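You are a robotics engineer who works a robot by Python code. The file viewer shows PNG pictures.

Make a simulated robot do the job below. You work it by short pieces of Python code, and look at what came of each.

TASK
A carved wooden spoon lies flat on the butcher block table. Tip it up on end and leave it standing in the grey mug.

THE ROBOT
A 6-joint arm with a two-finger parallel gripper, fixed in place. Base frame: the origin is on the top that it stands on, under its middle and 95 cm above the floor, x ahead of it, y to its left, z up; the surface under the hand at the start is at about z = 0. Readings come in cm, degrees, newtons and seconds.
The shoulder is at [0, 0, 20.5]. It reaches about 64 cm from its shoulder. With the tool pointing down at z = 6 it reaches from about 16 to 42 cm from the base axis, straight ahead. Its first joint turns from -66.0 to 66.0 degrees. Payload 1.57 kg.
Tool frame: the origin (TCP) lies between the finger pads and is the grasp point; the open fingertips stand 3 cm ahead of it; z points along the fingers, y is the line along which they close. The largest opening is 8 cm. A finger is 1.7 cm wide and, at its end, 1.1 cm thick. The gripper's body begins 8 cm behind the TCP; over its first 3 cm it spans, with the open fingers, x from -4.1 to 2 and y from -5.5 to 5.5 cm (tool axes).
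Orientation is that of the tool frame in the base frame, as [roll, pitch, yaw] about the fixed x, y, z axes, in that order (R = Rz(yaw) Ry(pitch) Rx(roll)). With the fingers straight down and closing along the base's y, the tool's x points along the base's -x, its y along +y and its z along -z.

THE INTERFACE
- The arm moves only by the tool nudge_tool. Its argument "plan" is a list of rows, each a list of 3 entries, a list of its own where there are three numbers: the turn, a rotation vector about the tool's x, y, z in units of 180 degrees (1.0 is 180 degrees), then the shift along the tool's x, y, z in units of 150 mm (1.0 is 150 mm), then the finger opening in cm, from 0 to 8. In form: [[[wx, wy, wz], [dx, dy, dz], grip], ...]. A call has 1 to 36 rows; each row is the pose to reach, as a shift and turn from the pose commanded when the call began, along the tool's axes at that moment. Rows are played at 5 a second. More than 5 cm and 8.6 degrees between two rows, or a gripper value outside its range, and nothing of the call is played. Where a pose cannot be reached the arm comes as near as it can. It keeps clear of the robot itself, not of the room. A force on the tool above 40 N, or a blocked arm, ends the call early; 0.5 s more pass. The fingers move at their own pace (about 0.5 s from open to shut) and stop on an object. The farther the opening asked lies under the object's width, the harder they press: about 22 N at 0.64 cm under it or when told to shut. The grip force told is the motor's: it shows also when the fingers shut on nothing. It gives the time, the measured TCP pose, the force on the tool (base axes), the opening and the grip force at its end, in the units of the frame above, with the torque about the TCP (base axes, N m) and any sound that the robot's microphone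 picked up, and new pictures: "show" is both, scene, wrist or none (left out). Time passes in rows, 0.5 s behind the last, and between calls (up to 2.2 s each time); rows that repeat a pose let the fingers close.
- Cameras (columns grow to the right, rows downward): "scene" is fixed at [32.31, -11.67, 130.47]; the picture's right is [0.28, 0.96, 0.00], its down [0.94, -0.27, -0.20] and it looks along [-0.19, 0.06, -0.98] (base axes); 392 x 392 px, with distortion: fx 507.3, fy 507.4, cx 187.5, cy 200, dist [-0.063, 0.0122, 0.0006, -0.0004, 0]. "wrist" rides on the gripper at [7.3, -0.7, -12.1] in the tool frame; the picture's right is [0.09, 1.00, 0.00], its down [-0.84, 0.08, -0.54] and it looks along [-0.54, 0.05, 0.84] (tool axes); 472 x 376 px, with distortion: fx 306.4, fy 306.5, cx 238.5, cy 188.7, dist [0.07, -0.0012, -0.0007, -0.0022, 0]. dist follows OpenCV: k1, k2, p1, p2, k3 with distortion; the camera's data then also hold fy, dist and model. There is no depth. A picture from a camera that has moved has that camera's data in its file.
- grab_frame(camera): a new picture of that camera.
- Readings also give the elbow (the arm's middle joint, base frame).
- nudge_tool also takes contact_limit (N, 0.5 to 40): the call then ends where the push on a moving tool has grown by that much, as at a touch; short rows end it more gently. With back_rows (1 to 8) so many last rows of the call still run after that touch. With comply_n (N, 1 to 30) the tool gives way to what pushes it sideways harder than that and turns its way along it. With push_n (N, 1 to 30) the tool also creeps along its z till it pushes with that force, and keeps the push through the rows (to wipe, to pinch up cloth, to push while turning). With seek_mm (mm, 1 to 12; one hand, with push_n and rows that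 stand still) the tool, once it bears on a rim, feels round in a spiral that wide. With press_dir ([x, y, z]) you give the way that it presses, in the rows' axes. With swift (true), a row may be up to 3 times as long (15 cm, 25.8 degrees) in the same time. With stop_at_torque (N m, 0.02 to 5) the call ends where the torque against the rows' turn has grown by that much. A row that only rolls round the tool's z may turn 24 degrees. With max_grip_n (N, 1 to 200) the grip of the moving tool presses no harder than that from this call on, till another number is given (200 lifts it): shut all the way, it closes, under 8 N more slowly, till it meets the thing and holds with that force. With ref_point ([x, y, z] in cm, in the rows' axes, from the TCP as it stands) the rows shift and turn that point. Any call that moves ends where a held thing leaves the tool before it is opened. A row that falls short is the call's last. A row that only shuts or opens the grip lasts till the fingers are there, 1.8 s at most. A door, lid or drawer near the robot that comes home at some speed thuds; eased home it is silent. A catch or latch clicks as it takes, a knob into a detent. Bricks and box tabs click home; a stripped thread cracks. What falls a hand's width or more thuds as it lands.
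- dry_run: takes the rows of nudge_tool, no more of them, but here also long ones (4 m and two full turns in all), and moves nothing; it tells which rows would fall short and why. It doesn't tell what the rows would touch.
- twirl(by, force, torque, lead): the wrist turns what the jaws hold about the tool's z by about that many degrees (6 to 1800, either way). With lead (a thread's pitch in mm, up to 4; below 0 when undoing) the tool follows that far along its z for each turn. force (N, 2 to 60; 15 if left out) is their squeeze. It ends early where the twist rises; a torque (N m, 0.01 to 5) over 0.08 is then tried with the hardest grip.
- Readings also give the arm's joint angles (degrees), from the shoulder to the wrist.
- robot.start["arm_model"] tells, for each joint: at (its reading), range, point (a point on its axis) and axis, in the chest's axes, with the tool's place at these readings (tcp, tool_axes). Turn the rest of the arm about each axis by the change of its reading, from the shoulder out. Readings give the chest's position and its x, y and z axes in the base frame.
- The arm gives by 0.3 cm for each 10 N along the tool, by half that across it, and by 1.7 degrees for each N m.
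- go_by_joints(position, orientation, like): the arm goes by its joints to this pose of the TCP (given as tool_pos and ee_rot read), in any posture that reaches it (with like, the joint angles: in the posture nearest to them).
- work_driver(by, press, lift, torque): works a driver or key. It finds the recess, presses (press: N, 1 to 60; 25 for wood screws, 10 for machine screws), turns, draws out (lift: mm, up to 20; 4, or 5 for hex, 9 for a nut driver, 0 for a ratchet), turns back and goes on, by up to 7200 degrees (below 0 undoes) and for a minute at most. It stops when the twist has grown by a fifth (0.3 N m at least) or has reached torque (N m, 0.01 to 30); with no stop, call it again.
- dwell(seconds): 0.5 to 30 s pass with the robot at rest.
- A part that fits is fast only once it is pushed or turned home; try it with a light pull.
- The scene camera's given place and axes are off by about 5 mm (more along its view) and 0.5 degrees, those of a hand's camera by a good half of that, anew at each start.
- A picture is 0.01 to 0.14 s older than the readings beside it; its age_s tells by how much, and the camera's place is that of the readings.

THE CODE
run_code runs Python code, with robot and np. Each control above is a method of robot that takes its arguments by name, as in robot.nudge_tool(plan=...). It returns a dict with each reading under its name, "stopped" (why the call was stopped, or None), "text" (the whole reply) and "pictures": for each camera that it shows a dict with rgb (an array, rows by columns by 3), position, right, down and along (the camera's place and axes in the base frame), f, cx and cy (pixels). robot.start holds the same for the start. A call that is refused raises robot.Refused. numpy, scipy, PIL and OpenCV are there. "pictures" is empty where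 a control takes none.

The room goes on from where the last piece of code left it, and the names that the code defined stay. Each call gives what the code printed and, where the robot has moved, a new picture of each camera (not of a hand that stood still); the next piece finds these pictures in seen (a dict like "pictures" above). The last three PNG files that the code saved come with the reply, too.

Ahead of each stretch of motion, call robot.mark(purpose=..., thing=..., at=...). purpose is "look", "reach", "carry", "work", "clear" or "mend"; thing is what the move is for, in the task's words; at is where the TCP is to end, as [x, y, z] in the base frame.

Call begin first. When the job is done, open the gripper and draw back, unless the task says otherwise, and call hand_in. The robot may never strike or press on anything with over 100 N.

Request:
begin()

```text
The code runs in /workdir/runs/start0.
time_s: 0.0
tool_pos: [20.07, -11.03, 28.21]
ee_rot: [-179.9, 0.2, 179.9]
force: [0.1, -0.3, 0.2]
wrist_torque: [0.02, -0.01, 0.02]
opening: 8.01
grasp_force: 0.0
joint angles: [18.2, 4.7, 0.0, 72.4, 0.0, 102.8, -18.1]
elbow: [4.14, -1.26, 43.04]
chest position: [0.08, -0.14, 20.52]
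chest axes: [[1.0, -0.0002, 0.0], [0.0002, 1.0, 0.0], [0.0, 0.0, 1.0]]
at 0 s; pictures: scene, wrist
```

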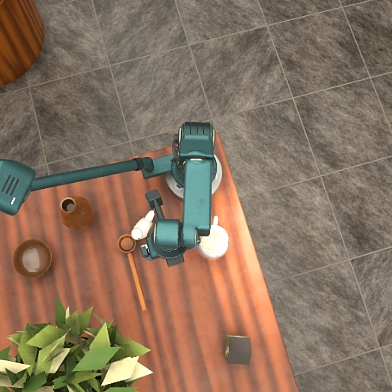

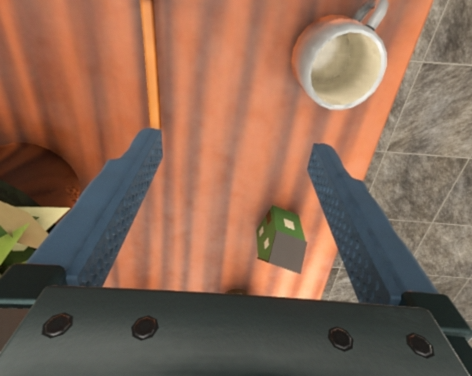

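```python
import numpy as np, cv2, json
from PIL import Image
s=robot.start
print(s.keys())
print(s['text'])
print(s['arm_model'])
for k,p in s['pictures'].items():
    print(k,{a:b for a,b in p.items() if a!='rgb'})
sc=s['pictures']['scene']['rgb']; wr=s['pictures']['wrist']['rgb']
Image.fromarray(sc).resize((1176,1176),Image.LANCZOS).save('a.png')
Image.fromarray(sc[180:330,100:250]).resize((1200,1200),Image.BICUBIC).save('b.png')
Image.fromarray(wr).resize((1416,1128),Image.LANCZOS).save('c.png')
```

```text
dict_keys(['stopped', 'text', 'time_s', 'tool_pos', 'ee_rot', 'force', 'wrist_torque', 'opening', 'grasp_force', 'joint angles', 'elbow', 'chest position', 'chest axes', 'pictures', 'arm_model'])
time_s: 0.0
tool_pos: [20.07, -11.03, 28.21]
ee_rot: [-179.9, 0.2, 179.9]
force: [0.1, -0.3, 0.2]
wrist_torque: [0.02, -0.01, 0.02]
opening: 8.01
grasp_force: 0.0
joint angles: [18.2, 4.7, 0.0, 72.4, 0.0, 102.8, -18.1]
elbow: [4.14, -1.26, 43.04]
chest position: [0.08, -0.14, 20.52]
chest axes: [[1.0, -0.0002, 0.0], [0.0002, 1.0, 0.0], [0.0, 0.0, 1.0]]
{'at': [18.18, 4.72, 0.0, 72.39, -0.04, 102.76, -18.09], 'range': [[-64.0, 64.0], [-84.0, 118.0], [0.0, 0.0], [2.0, 147.0], [-164.0, 164.0], [-115.0, 115.0], [-172.0, 172.0]], 'point': [[0.0, 0.0, -10.5], [0.0, 0.0, 0.0], [0.53, -0.17, 6.78], [3.99, -1.31, 22.41], [9.22, -3.03, 26.08], [20.13, -10.87, 29.01], [20.14, -10.87, 23.11]], 'axis': [[0.0, 0.0, -1.0], [0.3121, 0.9501, 0.0], [0.0, 0.0, 0.0], [0.3121, 0.9501, 0.0], [0.9261, -0.3042, 0.2231], [0.3122, 0.95, -0.0007], [0.002, -0.0014, -1.0]], 'slides': [False, False, False, False, False, False, False], 'tcp': [20.17, -10.9, 7.61], 'tool_axes': [[-1.0, 0.0017, -0.002], [0.0017, 1.0, -0.0014], [0.002, -0.0014, -1.0]]}
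scene {'position': array([ 32.31, -11.67, 130.47]), 'right': array([0.2765, 0.961 , 0.    ]), 'down': array([ 0.9416, -0.2709, -0.2001]), 'along': array([-0.1923,  0.0553, -0.9798]), 'f': 507.3, 'cx': 187.5, 'cy': 200.0, 'fy': 507.4, 'dist': array([-0.063 ,  0.0122,  0.0006, -0.0004,  0.    ]), 'model': 'radial', 'age_s': 0.061}
wrist {'position': array([ 12.76, -11.47,  40.23]), 'right': array([-0.0917,  0.9958, -0.0014]), 'down': array([0.8356, 0.0777, 0.5439]), 'along': array([ 0.5417,  0.0487, -0.8392]), 'f': 306.4, 'cx': 238.5, 'cy': 188.7, 'fy': 306.5, 'dist': array([ 0.07  , -0.0012, -0.0007, -0.0022,  0.    ]), 'model': 'radial', 'age_s': 0.036}
at 0 s; pictures: a.png, b.png, c.png
```

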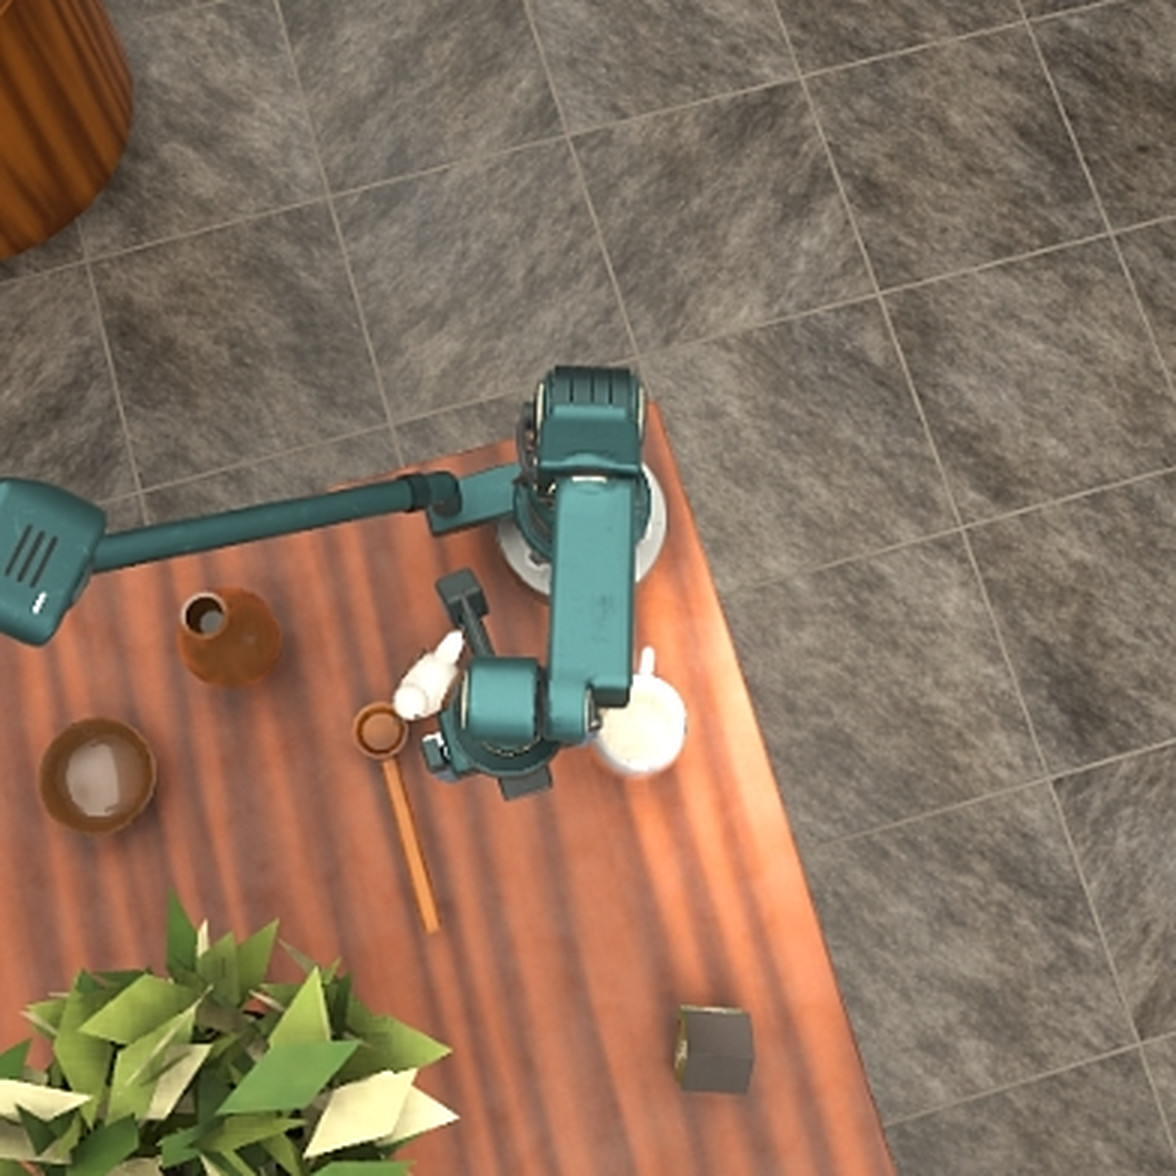

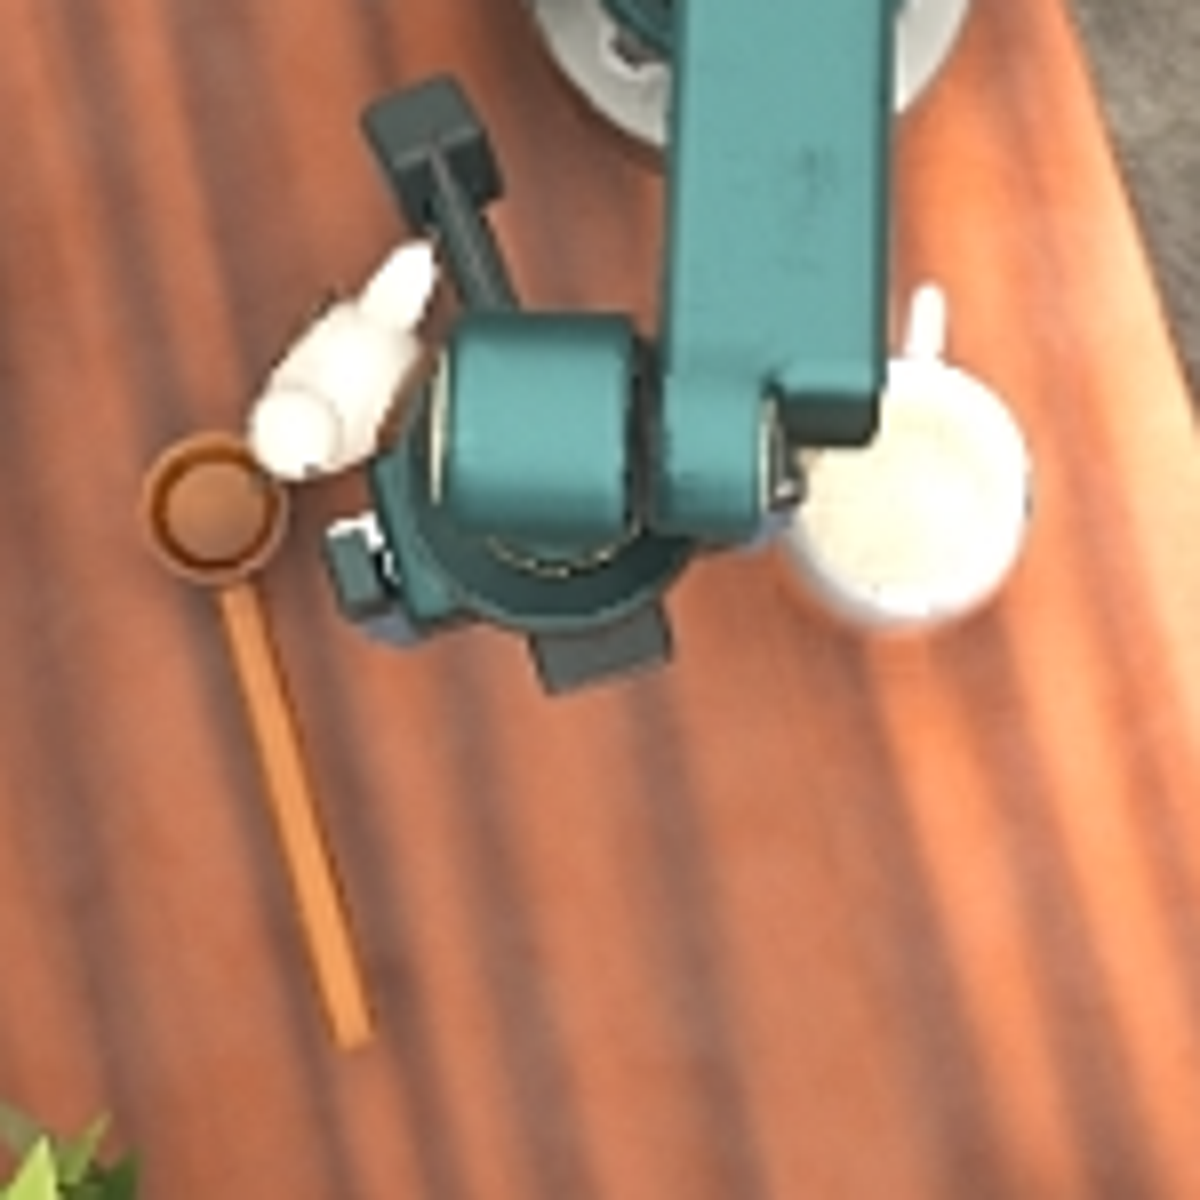

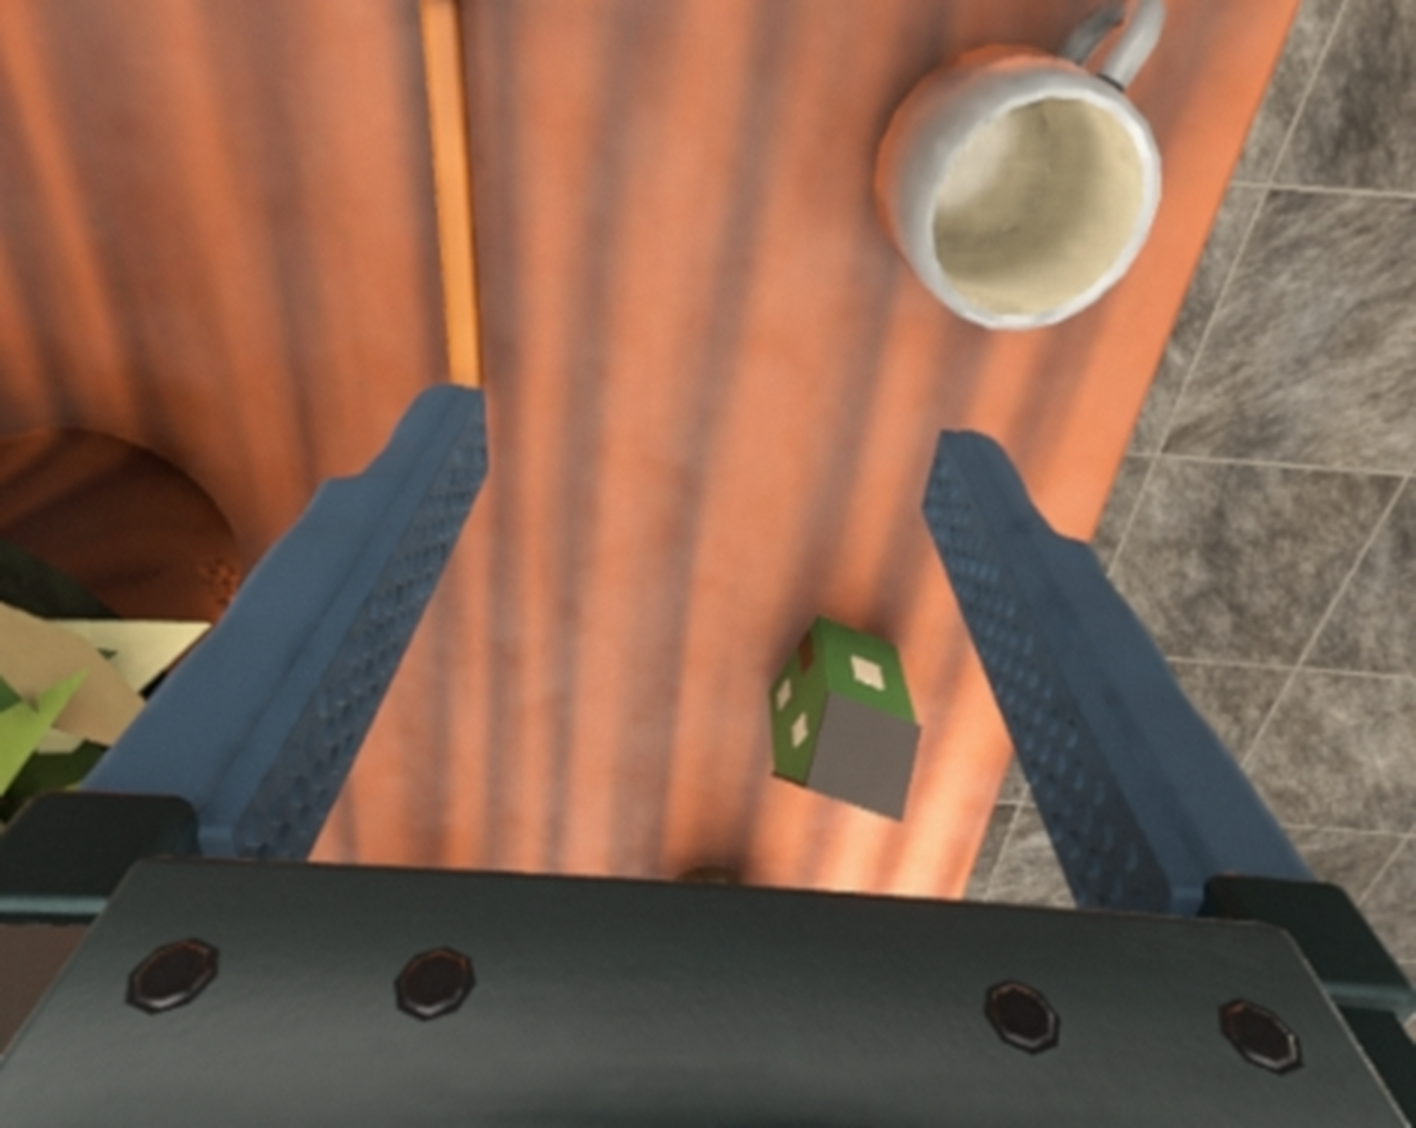

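```python
from scipy.spatial.transform import Rotation as Rot
from scipy.optimize import least_squares
def K(p): return np.array([[p['f'],0,p['cx']],[0,p['fy'],p['cy']],[0,0,1.]])
def Rc(p): return np.array([p['right'],p['down'],p['along']])
def ray(p,u,v):
    x=cv2.undistortPoints(np.array([[[u,v]]],float),K(p),np.array(p['dist']))[0,0]
    d=Rc(p).T@np.array([x[0],x[1],1.]); return np.array(p['position']),d/np.linalg.norm(d)
def onz(p,u,v,z):
    o,d=ray(p,u,v); return o+d*(z-o[2])/d[2]
def proj(p,X):
    X=np.atleast_2d(np.array(X,float)); c=(X-p['position'])@Rc(p).T
    return cv2.projectPoints(c,np.zeros(3),np.zeros(3),K(p),np.array(p['dist']))[0][:,0]
def tri(*obs):
    A=np.zeros((3,3));b=np.zeros(3);rs=[]
    for p,u,v in obs:
        o,d=ray(p,u,v);M=np.eye(3)-np.outer(d,d);A+=M;b+=M@o;rs.append((M,o))
    X=np.linalg.solve(A,b);return X,[np.linalg.norm(M@(X-o)) for M,o in rs]
S0=s['pictures']['scene'];W0=s['pictures']['wrist']
np.set_printoptions(precision=2,suppress=True)
B=lambda u,v:(100+(u+.5)/8-.5,180+(v+.5)/8-.5)
C=lambda u,v:((u+.5)/3-.5,(v+.5)/3-.5)
for n,uv in dict(tip=(355,1047),neck=(236,590),bowl=(215,507),bl=(140,507),br=(290,507),bt=(200,432),birdhead=(295,432),birdtail=(425,245),birdbody=(345,380)).items():
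    print(n,[onz(S0,*B(*uv),z) for z in (0,1.5,3,6)])
print('mug handle',tri((S0,*B(925,355)),(W0,*C(1113,80))))
print('mug c',tri((S0,*B(908,487)),(W0,*C(1038,203))))
print('house',tri((S0,*C(750,1012)),(W0,*C(920,727))),tri((S0,*C(748,1092)),(W0,*C(903,820))))
for uv in [(440,5),(465,380)]: print([onz(W0,*C(*uv),z) for z in (0,1,2,3)])
for n,uv in dict(leaf=(452,1050),leaf2=(458,1117),leaf3=(318,968),leaf4=(277,920),vase=(230,640),bowl=(97,777),house=(715,1050),edge1=(655,402),edge2=(895,1170),lamp=(440,490),lamph=(40,560)).items():
    print(n,[onz(S0,*C(*uv),z) for z in (0,10,20,30)])
fr=[robot.grab_frame(camera='scene') for i in range(8)]
print(fr[0].keys())
```

```text
tip [array([ 30.96, -22.71,   0.  ]), array([ 30.98, -22.58,   1.5 ]), array([ 30.99, -22.45,   3.  ]), array([ 31.03, -22.2 ,   6.  ])]
neck [array([ 16.  , -22.62,   0.  ]), array([ 16.18, -22.5 ,   1.5 ]), array([ 16.37, -22.37,   3.  ]), array([ 16.75, -22.12,   6.  ])]
bowl [array([ 13.22, -22.59,   0.  ]), array([ 13.44, -22.47,   1.5 ]), array([ 13.66, -22.34,   3.  ]), array([ 14.1 , -22.09,   6.  ])]
bl [array([ 12.55, -24.93,   0.  ]), array([ 12.78, -24.77,   1.5 ]), array([ 13.  , -24.62,   3.  ]), array([ 13.46, -24.32,   6.  ])]
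br [array([ 13.89, -20.26,   0.  ]), array([ 14.1 , -20.16,   1.5 ]), array([ 14.31, -20.06,   3.  ]), array([ 14.73, -19.87,   6.  ])]
bt [array([ 10.72, -22.44,   0.  ]), array([ 10.97, -22.32,   1.5 ]), array([ 11.22, -22.19,   3.  ]), array([ 11.72, -21.95,   6.  ])]
birdhead [array([ 11.57, -19.48,   0.  ]), array([ 11.81, -19.39,   1.5 ]), array([ 12.05, -19.3 ,   3.  ]), array([ 12.53, -19.12,   6.  ])]
birdtail [array([  6.8 , -13.81,   0.  ]), array([  7.09, -13.78,   1.5 ]), array([  7.39, -13.76,   3.  ]), array([  7.97, -13.71,   6.  ])]
birdbody [array([ 10.38, -17.48,   0.  ]), array([ 10.63, -17.41,   1.5 ]), array([ 10.88, -17.34,   3.  ]), array([ 11.39, -17.21,   6.  ])]
mug handle (array([15.36,  0.45,  7.98]), [np.float64(0.6100768533678), np.float64(0.6100768533677984)])
mug c (array([19.02, -0.94,  7.76]), [np.float64(0.8200221613903803), np.float64(0.8200221613903835)])
house (array([43.85,  1.01,  5.64]), [np.float64(0.6201450278204097), np.float64(0.6201450278204123)]) (array([49.19, -0.1 ,  7.16]), [np.float64(1.6546522179993464), np.float64(1.654652217999349)])
[array([ 15.32, -21.4 ,   0.  ]), array([ 15.25, -21.15,   1.  ]), array([ 15.19, -20.91,   2.  ]), array([ 15.13, -20.66,   3.  ])]
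[array([ 29.65, -21.51,   0.  ]), array([ 29.23, -21.26,   1.  ]), array([ 28.81, -21.01,   2.  ]), array([ 28.39, -20.76,   3.  ])]
leaf [array([ 40.66, -23.69,   0.  ]), array([ 40.02, -22.77,  10.  ]), array([ 39.38, -21.85,  20.  ]), array([ 38.74, -20.93,  30.  ])]
leaf2 [array([ 45.98, -24.64,   0.  ]), array([ 44.93, -23.65,  10.  ]), array([ 43.88, -22.65,  20.  ]), array([ 42.83, -21.66,  30.  ])]
leaf3 [array([ 31.16, -32.74,   0.  ]), array([ 31.25, -31.13,  10.  ]), array([ 31.34, -29.51,  20.  ]), array([ 31.43, -27.9 ,  30.  ])]
leaf4 [array([ 26.39, -35.09,   0.  ]), array([ 26.84, -33.29,  10.  ]), array([ 27.29, -31.5 ,  20.  ]), array([ 27.75, -29.7 ,  30.  ])]
vase [array([  1.99, -33.24,   0.  ]), array([  4.31, -31.59,  10.  ]), array([  6.64, -29.93,  20.  ]), array([  8.96, -28.28,  30.  ])]
bowl [array([ 10.45, -47.13,   0.  ]), array([ 12.12, -44.41,  10.  ]), array([ 13.8 , -41.69,  20.  ]), array([ 15.47, -38.97,  30.  ])]
house [array([46.71, -2.73,  0.  ]), array([45.61, -3.42, 10.  ]), array([44.5, -4.1, 20. ]), array([43.4 , -4.79, 30.  ])]
edge1 [array([-8.59,  8.67,  0.  ]), array([-5.46,  7.11, 10.  ]), array([-2.32,  5.55, 20.  ]), array([ 0.81,  3.99, 30.  ])]
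edge2 [array([60.07,  8.69,  0.  ]), array([57.94,  7.13, 10.  ]), array([55.81,  5.57, 20.  ]), array([53.68,  4.01, 30.  ])]
lamp [array([ -6.01, -12.07,   0.  ]), array([ -3.07, -12.04,  10.  ]), array([ -0.13, -12.01,  20.  ]), array([  2.8 , -11.98,  30.  ])]
lamph [array([ -9.7 , -47.86,   0.  ]), array([ -6.48, -45.08,  10.  ]), array([ -3.26, -42.31,  20.  ]), array([ -0.04, -39.54,  30.  ])]
dict_keys(['stopped', 'text', 'taken', 'pictures'])
at 0 s; pictures: none, as the robot has not moved
```

```python
def avg(cam,n=10):
    fs=[robot.grab_frame(camera=cam)['pictures'][cam] for i in range(n)]
    p=dict(fs[-1]);p['rgb']=np.mean([f['rgb'].astype(float) for f in fs],0).round().astype(np.uint8);return p
SA=avg('scene');WA=avg('wrist')
def crop(p,u0,v0,u1,v1,k,name,gam=1):
    im=p['rgb'][v0:v1,u0:u1]
    if gam!=1: im=(255*(im/255.)**gam).astype(np.uint8)
    im=cv2.resize(im,None,fx=k,fy=k,interpolation=cv2.INTER_CUBIC)
    Image.fromarray(im).save(name);return lambda u,v:(u0+(u+.5)/k-.5,v0+(v+.5)/k-.5)
fa=crop(SA,105,200,175,320,10,'a.png')
fb=crop(SA,185,205,245,270,16,'b.png',4)
fc=crop(WA,280,0,400,120,9,'c.png')
```

```text
at 0 s; pictures: a.png, b.png, c.png
```

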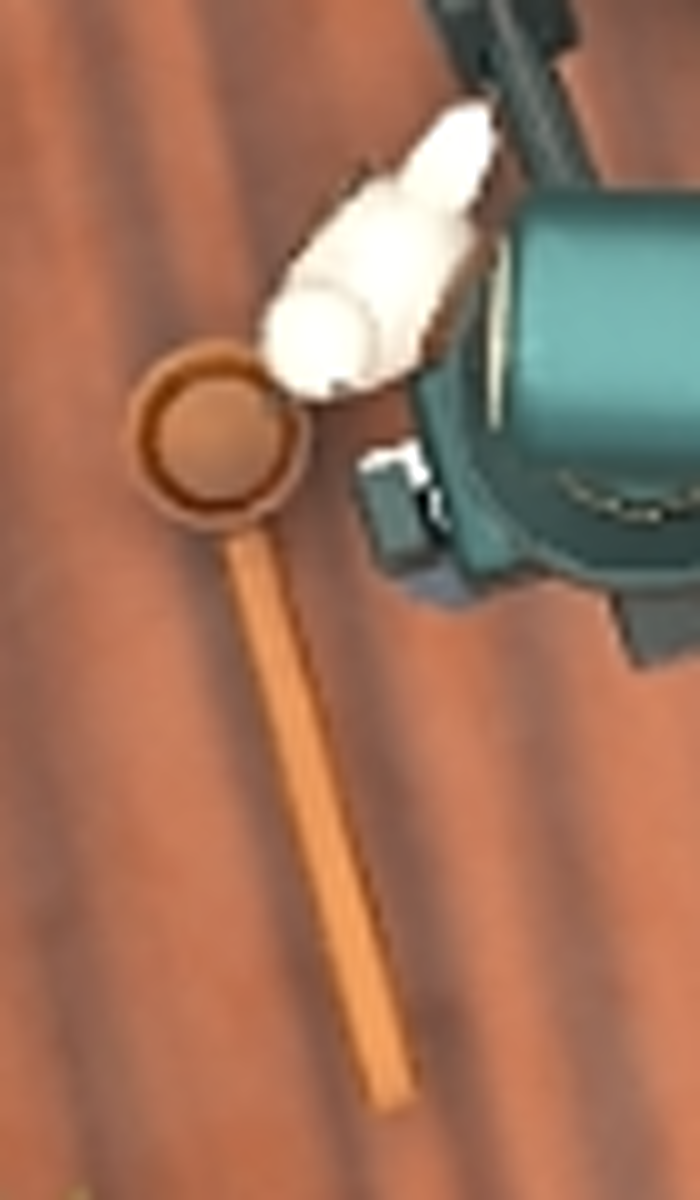

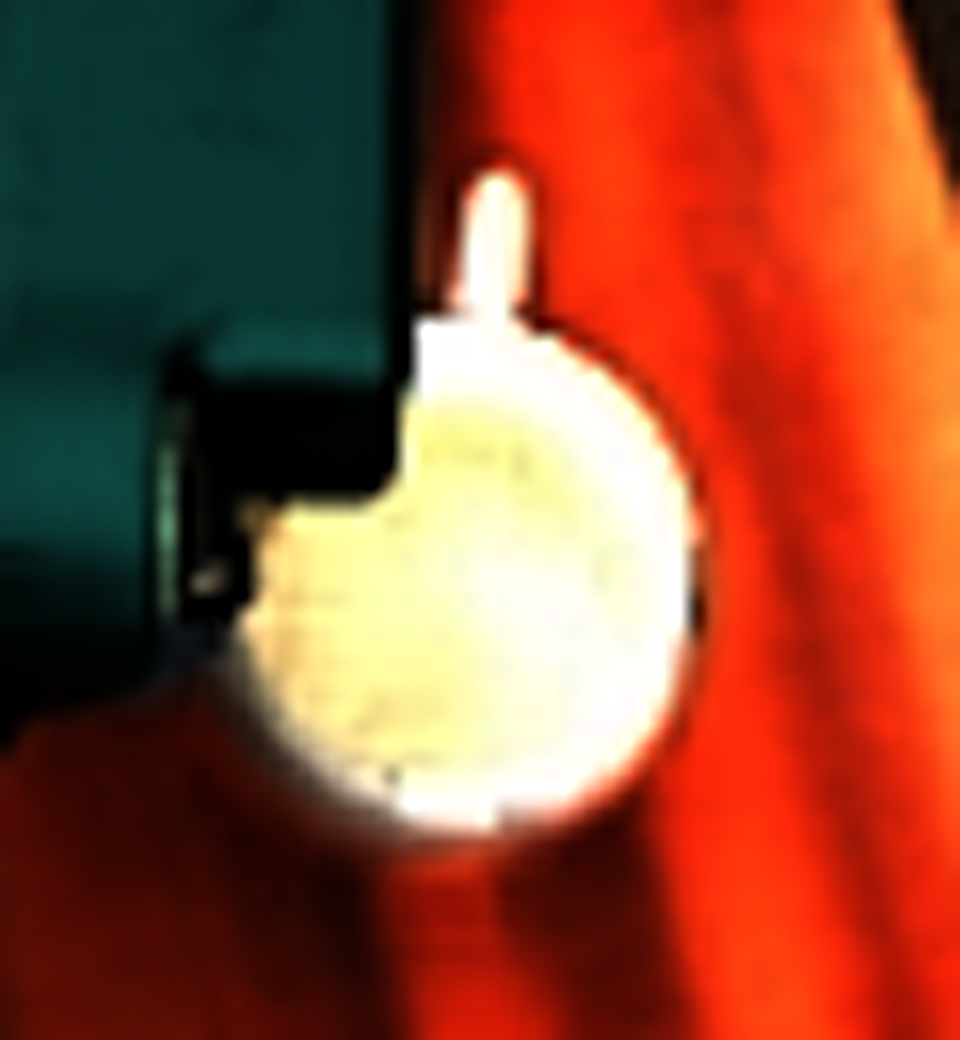

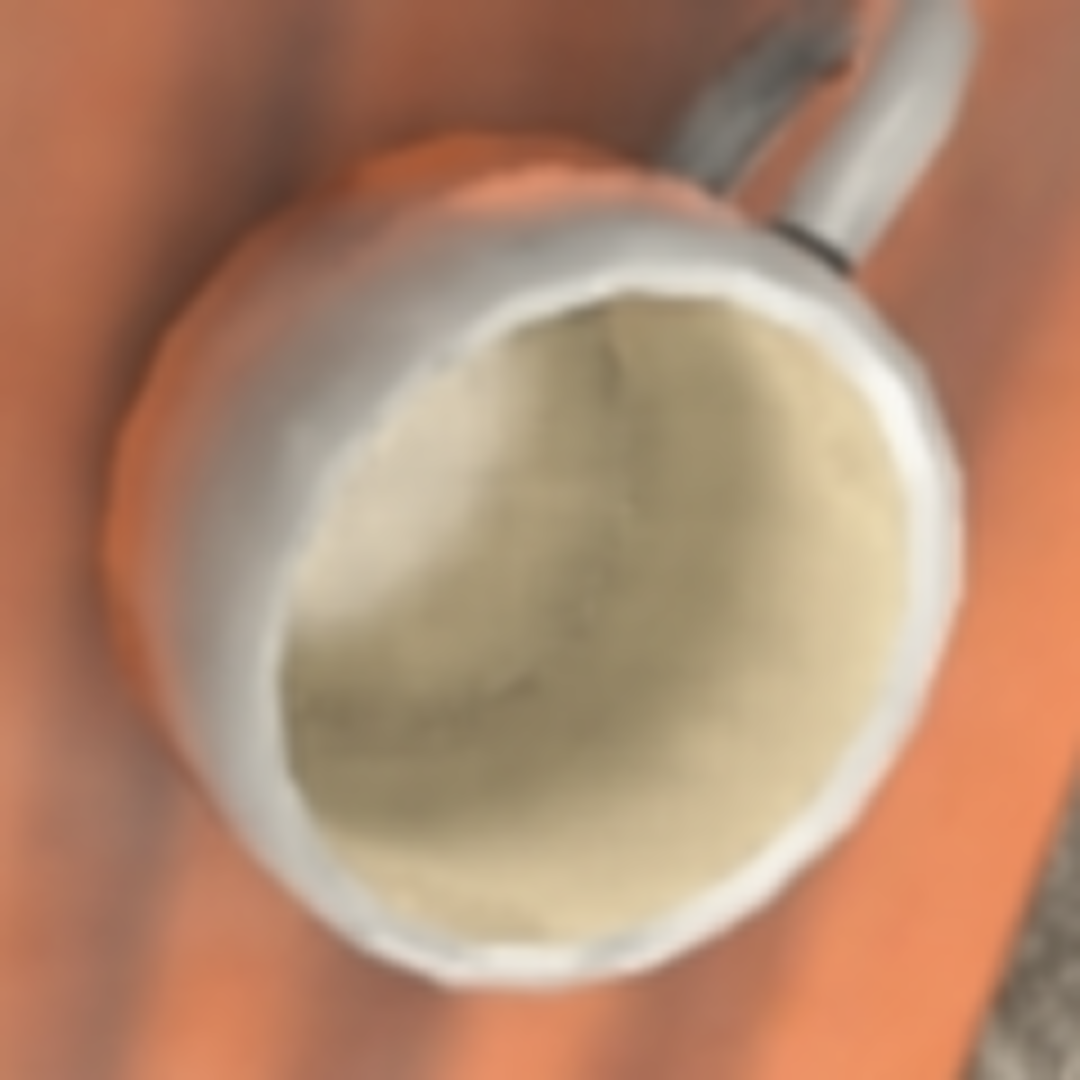

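```python
rim=[(280,680),(298,590),(335,490),(400,405),(500,335),(620,292),(720,298),(810,340),(875,410),(908,490),(908,600),(875,710),(810,810),(720,885),(620,935),(520,945),(430,925),(340,865),(295,780)]
def circ(P):
    P=np.array(P);A=np.c_[2*P[:,:2],np.ones(len(P))];x=np.linalg.lstsq(A,(P[:,:2]**2).sum(1),rcond=None)[0];r=np.sqrt(x[2]+x[0]**2+x[1]**2)
    return x[:2],r,np.std(np.linalg.norm(P[:,:2]-x[:2],axis=1))
for z in (6,7,8,9,10,11):
    print(z,circ([onz(WA,*fc(*uv),z) for uv in rim]))
for z in (5,8):
    print(circ([onz(SA,*fb(*uv),z) for uv in [(430,318),(560,338),(650,410),(695,520),(690,650),(650,750),(560,820),(450,845),(340,820),(260,740),(222,650)]]))
print('table edge', [onz(WA,*C(*uv),0) for uv in [(1300,3),(1230,185),(1128,450),(1000,800),(965,895)]])
print('base', circ([onz(SA,*C(*uv),1) for uv in [(497,540),(510,570),(548,595),(640,578),(660,545),(666,512),(660,485),(645,462)]]))
print('width',onz(WA,*C(434,200),1),onz(WA,*C(472,200),1))
fd=crop(WA,110,0,190,140,8,'a.png')
```

```text
6 (array([19.13,  0.33]), np.float64(3.5595101919010848), np.float64(0.02484942547269686))
7 (array([18.94, -0.01]), np.float64(3.4555221640921947), np.float64(0.024123470886876396))
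8 (array([18.75, -0.36]), np.float64(3.3515341362831763), np.float64(0.023397516301052947))
9 (array([18.57, -0.7 ]), np.float64(3.247546108474269), np.float64(0.022671561715230482))
10 (array([18.38, -1.05]), np.float64(3.1435580806651773), np.float64(0.021945607129408223))
11 (array([18.2 , -1.39]), np.float64(3.0395700528562237), np.float64(0.021219652543585696))
(array([19.34, -1.37]), np.float64(4.009892364294554), np.float64(0.12972359726532))
(array([19.65, -1.62]), np.float64(3.914015444768958), np.float64(0.12662189333772075))
table edge [array([12.65,  9.65,  0.  ]), array([18.65,  9.74,  0.  ]), array([30.31,  9.77,  0.  ]), array([54.16,  9.87,  0.  ]), array([63.17,  9.8 ,  0.  ])]
base (array([-0.04, -0.92]), np.float64(7.631750328070112), np.float64(0.0735275607067605))
width [ 21.79 -21.97   1.  ] [ 21.63 -20.48   1.  ]
at 0 s; pictures: a.png
```

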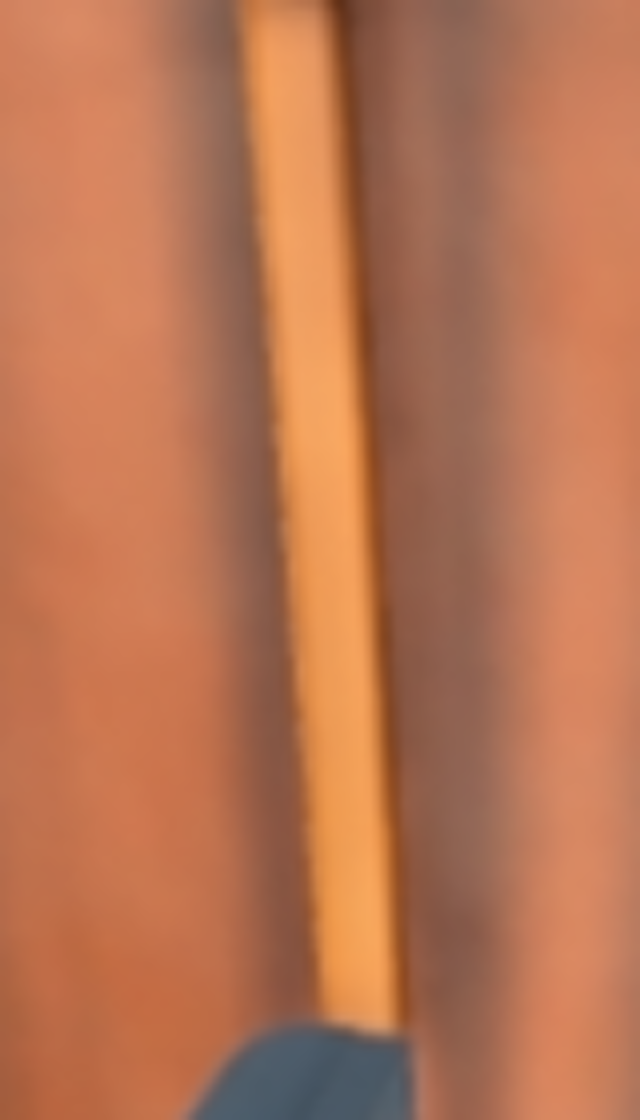

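```python
def fixS(p,dx=-0.3,dy=1.08):
    p=dict(p);R=Rot.from_rotvec([dy/130,-dx/130,0]).as_matrix()
    for k in('right','down','along'):p[k]=R@np.array(p[k])
    return p
SF=fixS(SA)
print(onz(SF,*C(655,402),0))
print('mug handle',tri((SF,*B(925,355)),(W0,*C(1113,80))))
print('mug c',tri((SF,*B(908,487)),(W0,*C(1038,203))))
print('house',tri((SF,*C(750,1012)),(W0,*C(920,727))))
for w in [(210,625),(87,672),(145,700)]:
    for sc_ in [(458,1117),(452,1050),(415,1070),(358,1042),(318,968),(412,1165)]:
        X,e=tri((SF,*C(*sc_)),(W0,*C(*w)));print(w,sc_,X,round(e[0],2))
for sc_ in [(458,1117),(452,1050),(415,1070),(358,1042),(318,968)]:
    print(sc_,[(z,(proj(W0,onz(SF,*C(*sc_),z))[0]*3).round()) for z in (8,12,16,20,24,28)])
fa=crop(SA,0,280,180,392,7,'a.png')
fb=crop(WA,0,130,130,300,7,'b.png')
am=s['arm_model']
q0=np.array(am['at']);PT=np.array(am['point']);AX=np.array(am['axis']);RG=np.array(am['range']);ch=np.array(s['chest position'])
def fk(q):
    R=np.eye(3);t=np.zeros(3);pts=[]
    for i in range(7):
        pts.append(R@PT[i]+t+ch)
        if i==2: continue
        Ri=Rot.from_rotvec(AX[i]/np.linalg.norm(AX[i])*np.radians(q[i]-q0[i])).as_matrix()
        t=t+R@(PT[i]-Ri@PT[i]);R=R@Ri
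    return R@np.array(am['tcp'])+t+ch,R@np.array(am['tool_axes']).T,np.array(pts)
idx=[0,1,3,4,5,6]
def ik(p,R,qi):
    def f(x):
        q=np.zeros(7);q[idx]=x;a,b,_=fk(q);return np.r_[a-p,20*Rot.from_matrix(b@R.T).as_rotvec()]
    r=least_squares(f,np.array(qi)[idx]);q=np.zeros(7);q[idx]=r.x;return q,np.linalg.norm(r.fun)
R0=np.diag([-1.,1,-1])
def Rt(pitch,yaw): # pitch>0: fingers lean toward +x (before yaw)
    return Rot.from_euler('z',yaw,degrees=True).as_matrix()@Rot.from_euler('y',-pitch,degrees=True).as_matrix()@R0
for a in (0,15,20,25,30,35,40):
    for z in (2.5,10,16):
        q,e=ik(np.array([27,-21.3,z]),Rt(-a,0),q0);print(a,z,q,round(e,2),fk(q)[2][5])
```

```text
[-8.98  9.79  0.  ]
mug handle (array([15.15,  1.44,  6.06]), [np.float64(0.18965810208356756), np.float64(0.18965810208356704)])
mug c (array([18.92, -0.14,  6.5 ]), [np.float64(0.3418395431448811), np.float64(0.34183954314488113)])
house (array([43.76,  1.56,  5.58]), [np.float64(0.08137410929947499), np.float64(0.08137410929947973)])
(210, 625) (458, 1117) [ 41.91 -26.99   7.42] 5.09
(210, 625) (452, 1050) [ 37.31 -24.88  12.24] 4.02
(210, 625) (415, 1070) [ 38.81 -27.38   9.48] 2.93
(210, 625) (358, 1042) [ 36.91 -28.95  10.27] 0.52
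(210, 625) (318, 968) [ 31.82 -27.79  15.6 ] 1.64
(210, 625) (412, 1165) [ 45.82 -31.28   1.57] 4.01
(87, 672) (458, 1117) [ 40.16 -26.97  14.07] 6.21
(87, 672) (452, 1050) [ 36.07 -25.01  17.58] 5.02
(87, 672) (415, 1070) [ 37.51 -27.5   15.2 ] 4.08
(87, 672) (358, 1042) [ 35.94 -29.22  15.29] 1.76
(87, 672) (318, 968) [ 31.37 -28.26  19.13] 0.53
(87, 672) (412, 1165) [ 43.7  -31.13   9.36] 5.38
(145, 700) (458, 1117) [ 41.24 -26.53  13.1 ] 5.19
(145, 700) (452, 1050) [ 36.91 -24.56  16.92] 4.14
(145, 700) (415, 1070) [ 38.32 -26.93  14.69] 3.11
(145, 700) (358, 1042) [ 36.55 -28.49  15.25] 0.8
(145, 700) (318, 968) [ 31.75 -27.49  19.46] 1.33
(145, 700) (412, 1165) [ 44.83 -30.52   8.5 ] 4.18
(458, 1117) [(8, array([415., 744.])), (12, array([396., 803.])), (16, array([374., 875.])), (20, array([346., 963.])), (24, array([ 310., 1074.])), (28, array([ 262., 1220.]))]
(452, 1050) [(8, array([426., 663.])), (12, array([407., 721.])), (16, array([385., 792.])), (20, array([356., 879.])), (24, array([319., 991.])), (28, array([ 269., 1139.]))]
(415, 1070) [(8, array([354., 670.])), (12, array([331., 728.])), (16, array([303., 799.])), (20, array([268., 888.])), (24, array([ 222., 1000.])), (28, array([ 160., 1150.]))]
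(358, 1042) [(8, array([253., 604.])), (12, array([222., 662.])), (16, array([185., 733.])), (20, array([137., 821.])), (24, array([ 75., 935.])), (28, array([ -10., 1089.]))]
(318, 968) [(8, array([178., 466.])), (12, array([140., 521.])), (16, array([ 91., 589.])), (20, array([ 30., 675.])), (24, array([-53., 788.])), (28, array([-169.,  944.]))]
0 2.5 [ 31.38  45.53   0.    85.2   -0.    49.27 -31.38] 0.0 [ 27.  -21.3  23.9]
0 10 [ 31.38  36.75   0.    77.78   0.    65.47 -31.38] 0.0 [ 27.  -21.3  31.4]
0 16 [ 31.38  33.74   0.    65.17   0.    81.09 -31.38] 0.0 [ 27.  -21.3  37.4]
15 2.5 [ 27.15  57.93   0.    62.72  -7.1   72.89 -24.25] 0.0 [ 32.54 -21.3   23.17]
15 10 [ 27.14  51.17   0.    53.74  -6.78  88.52 -26.17] 0.0 [ 32.54 -21.3   30.67]
15 16 [ 27.15  52.82   0.    32.81  -7.12 107.65 -28.52] 0.0 [ 32.54 -21.3   36.67]
20 2.5 [ 26.01  63.82   0.    52.19  -8.71  82.2  -23.44] 0.0 [ 34.32 -21.3   22.61]
20 10 [ 26.01  58.17   0.    41.66  -8.72  98.2  -25.88] 0.0 [ 34.32 -21.3   30.11]
20 16 [ 25.87  62.66   0.    14.72 -10.14 119.53 -29.66] 0.46 [ 33.81 -20.92  36.06]
25 2.5 [ 24.99  71.83   0.    37.41 -10.31  93.61 -23.56] 0.0 [ 36.05 -21.3   21.89]
25 10 [ 24.99  72.08   0.    14.98 -11.42 115.27 -27.85] 0.07 [ 35.97 -21.24  29.4 ]
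25 16 [ 24.53  63.78   0.    15.17 -12.7  121.04 -29.53] 1.33 [ 34.58 -20.23  35.32]
30 2.5 [ 23.97  83.3    0.    15.24 -12.54 108.02 -25.17] 0.42 [ 37.21 -20.97  21.16]
30 10 [ 23.77  73.14   0.    15.38 -13.67 116.83 -27.52] 0.99 [ 36.58 -20.52  28.66]
30 16 [ 23.29  65.01   0.    15.61 -15.24 122.61 -29.59] 2.17 [ 35.33 -19.57  34.49]
35 2.5 [ 22.85  84.2    0.    15.59 -14.47 109.67 -24.65] 1.42 [ 37.64 -20.23  20.5 ]
35 10 [ 22.64  74.28   0.    15.77 -15.89 118.44 -27.38] 1.89 [ 37.16 -19.82  27.85]
35 16 [ 22.14  66.34   0.    16.03 -17.78 124.23 -29.84] 2.99 [ 36.04 -18.94  33.59]
40 2.5 [ 21.81  85.17   0.    15.92 -16.35 111.36 -24.31] 2.41 [ 38.03 -19.51  19.8 ]
40 10 [ 21.58  75.52   0.    16.14 -18.1  120.1  -27.41] 2.77 [ 37.69 -19.15  26.97]
40 16 [ 21.07  67.79   0.    16.45 -20.35 125.9  -30.29] 3.78 [ 36.73 -18.33  32.6 ]
at 0 s; pictures: a.png, b.png
```

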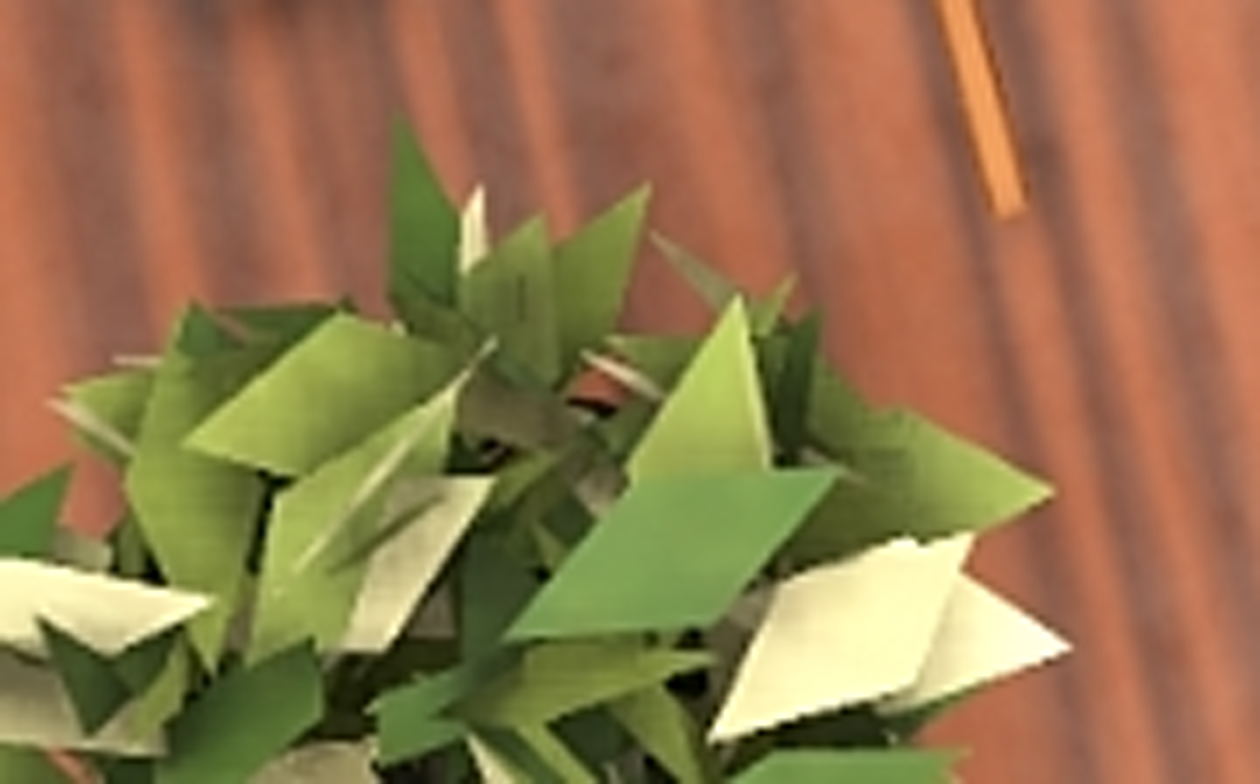

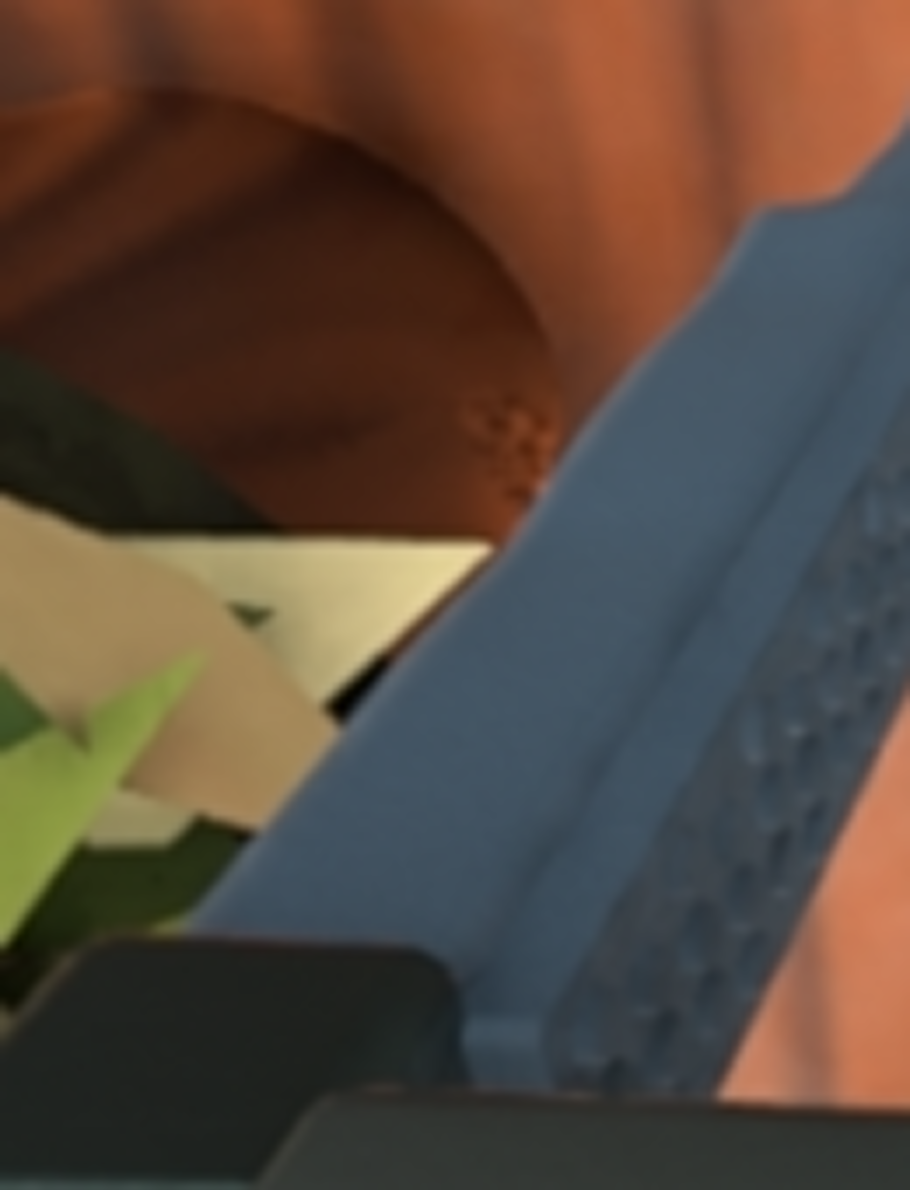

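```python
cur_p=np.array(s['tool_pos']);cur_R=Rot.from_euler('xyz',s['ee_rot'],degrees=True).as_matrix()
def rows(poses):
    out=[]
    for p,R,g in poses:
        w=Rot.from_matrix(cur_R.T@R).as_rotvec()/np.pi;d=cur_R.T@(np.array(p)-cur_p)/15
        out.append([w.tolist(),d.tolist(),float(g)])
    return out
mug=np.array([18.9,-0.3])
for a in (15,20):
  Rg=Rt(-a,0);pg=np.array([24.5,-21.3,3.0]);bc=Rg.T@(np.array([13.1,-21.3,0.9])-pg)
  print('a',a,'wrist',pg-21.4*Rg[:,2])
  for psi in (30,45,55,65,75,90):
    for b,zb in ((10,13),(20,3.2)):
        R=Rt(-a+90-b,psi);p=np.r_[mug,zb]-R@bc
        q,e=ik(p,R,[45,10,0,120,-80,80,30]);print(psi,b,p,q,round(e,2),fk(q)[2][5],'cam',p+R@[7.3,-.7,-12.1])
```

```text
a 15 wrist [ 30.04 -21.3   23.67]
30 10 [18.82 -0.34 24.59] [ -86.15 -101.48    0.    157.37  -49.93   79.58   44.36] 0.0 [  2.03 -10.03  33.64] cam [ 7.   -7.98 23.09]
30 20 [20.57  0.66 14.63] [-110.38 -123.51    0.    172.77  -57.02  105.7    50.9 ] 0.0 [ 5.39 -8.09 26.91] cam [ 8.71 -6.99 15.59]
45 10 [18.84 -0.36 24.59] [ -99.22 -109.68    0.    147.3   -47.33   90.65   29.69] 0.0 [  5.12 -14.07  33.64] cam [  9.4  -10.79  23.09]
45 20 [20.26  1.06 14.63] [-115.04 -130.8     0.    162.29  -55.05  110.06   31.51] 0.0 [  7.87 -11.33  26.91] cam [10.79 -9.4  15.59]
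55 10 [18.85 -0.37 24.59] [-106.19 -112.3     0.    139.71  -45.3    96.53   21.17] 0.0 [  7.72 -16.26  33.64] cam [ 11.36 -12.28  23.09]
55 20 [20.    1.28 14.63] [-118.72 -132.52    0.    154.92  -52.98  113.09   21.81] 0.0 [  9.95 -13.08  26.91] cam [ 12.49 -10.67  15.59]
65 10 [18.86 -0.38 24.59] [-112.52 -113.33    0.    131.7   -43.1   102.02   13.75] 0.0 [ 10.67 -17.95  33.64] cam [ 13.56 -13.41  23.09]
65 20 [19.71  1.45 14.63] [-122.68 -132.8     0.    147.45  -50.58  116.37   13.81] 0.0 [ 12.31 -14.44  26.91] cam [ 14.39 -11.63  15.59]
75 10 [18.88 -0.39 24.59] [  47.98    9.66    0.    105.07   52.18  105.74 -127.66] 0.0 [ 13.85 -19.12  33.63] cam [ 15.92 -14.14  23.09]
75 20 [19.4   1.56 14.63] [-126.81 -132.16    0.    140.    -47.98  119.95    7.11] 0.0 [ 14.86 -15.37  26.91] cam [ 16.43 -12.24  15.59]
90 10 [18.9  -0.39 24.59] [  53.21   16.7     0.    110.39 -144.99  251.09   30.33] 0.0 [ 18.9  -19.78  33.64] cam [ 19.6  -14.44  23.09]
90 20 [18.9   1.63 14.63] [-143.53 -128.43    0.    108.49  111.7   225.15 -202.76] 0.0 [ 18.88 -15.9   26.91] cam [ 19.6  -12.47  15.59]
a 20 wrist [ 31.82 -21.3   23.11]
30 10 [18.82 -0.34 24.59] [-90.23 -96.46   0.   153.67 -49.01  84.79  47.12] 0.0 [ 2.77 -9.6  35.3 ] cam [ 6.94 -8.01 24.32]
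30 20 [20.57  0.66 14.63] [-116.59 -117.75    0.    169.74  -55.04  111.1    57.46] 0.0 [ 6.37 -7.52 28.39] cam [ 8.83 -6.92 16.82]
45 10 [18.84 -0.36 24.59] [-101.93 -104.58    0.    144.47  -46.73   94.63   32.63] 0.0 [  5.73 -13.46  35.3 ] cam [  9.34 -10.85  24.32]
45 20 [20.26  1.06 14.63] [-119.36 -125.1     0.    160.54  -53.74  113.82   37.63] 0.0 [  8.67 -10.52  28.39] cam [10.88 -9.31 16.82]
55 10 [18.85 -0.37 24.59] [-108.37 -107.44    0.    137.41  -44.9   100.08   24.03] 0.0 [  8.22 -15.55  35.3 ] cam [ 11.32 -12.35  24.32]
55 20 [20.    1.28 14.63] [-122.24 -127.33    0.    153.87  -51.97  116.27   27.36] 0.0 [ 10.6  -12.14  28.39] cam [ 12.57 -10.56  16.82]
65 10 [18.86 -0.38 24.59] [-114.31 -108.8     0.    129.88  -42.9   105.28   16.43] 0.0 [ 11.03 -17.17  35.3 ] cam [ 13.53 -13.48  24.32]
65 20 [19.71  1.45 14.63] [-125.58 -128.17    0.    147.    -49.81  119.14   18.78] 0.0 [ 12.79 -13.41  28.39] cam [ 14.45 -11.5   16.82]
75 10 [18.88 -0.39 24.59] [  45.86    6.61    0.    103.96   49.98  103.9  -124.11] 0.0 [ 14.07 -18.29  35.29] cam [ 15.9  -14.21  24.32]
75 20 [19.4   1.56 14.63] [-129.23 -128.07    0.    140.09  -47.38  122.38   11.55] 0.0 [ 15.15 -14.27  28.39] cam [ 16.46 -12.11  16.82]
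90 10 [18.9  -0.39 24.59] [  38.93   15.25    0.     92.67   46.32  111.35 -127.38] 0.0 [ 18.89 -18.93  35.29] cam [ 19.6  -14.52  24.32]
90 20 [18.9   1.63 14.63] [  30.6    18.16    0.    112.92   41.67   82.63 -139.13] 0.0 [ 18.89 -14.77  28.38] cam [ 19.6  -12.34  16.82]
at 0 s; pictures: none, as the robot has not moved
```

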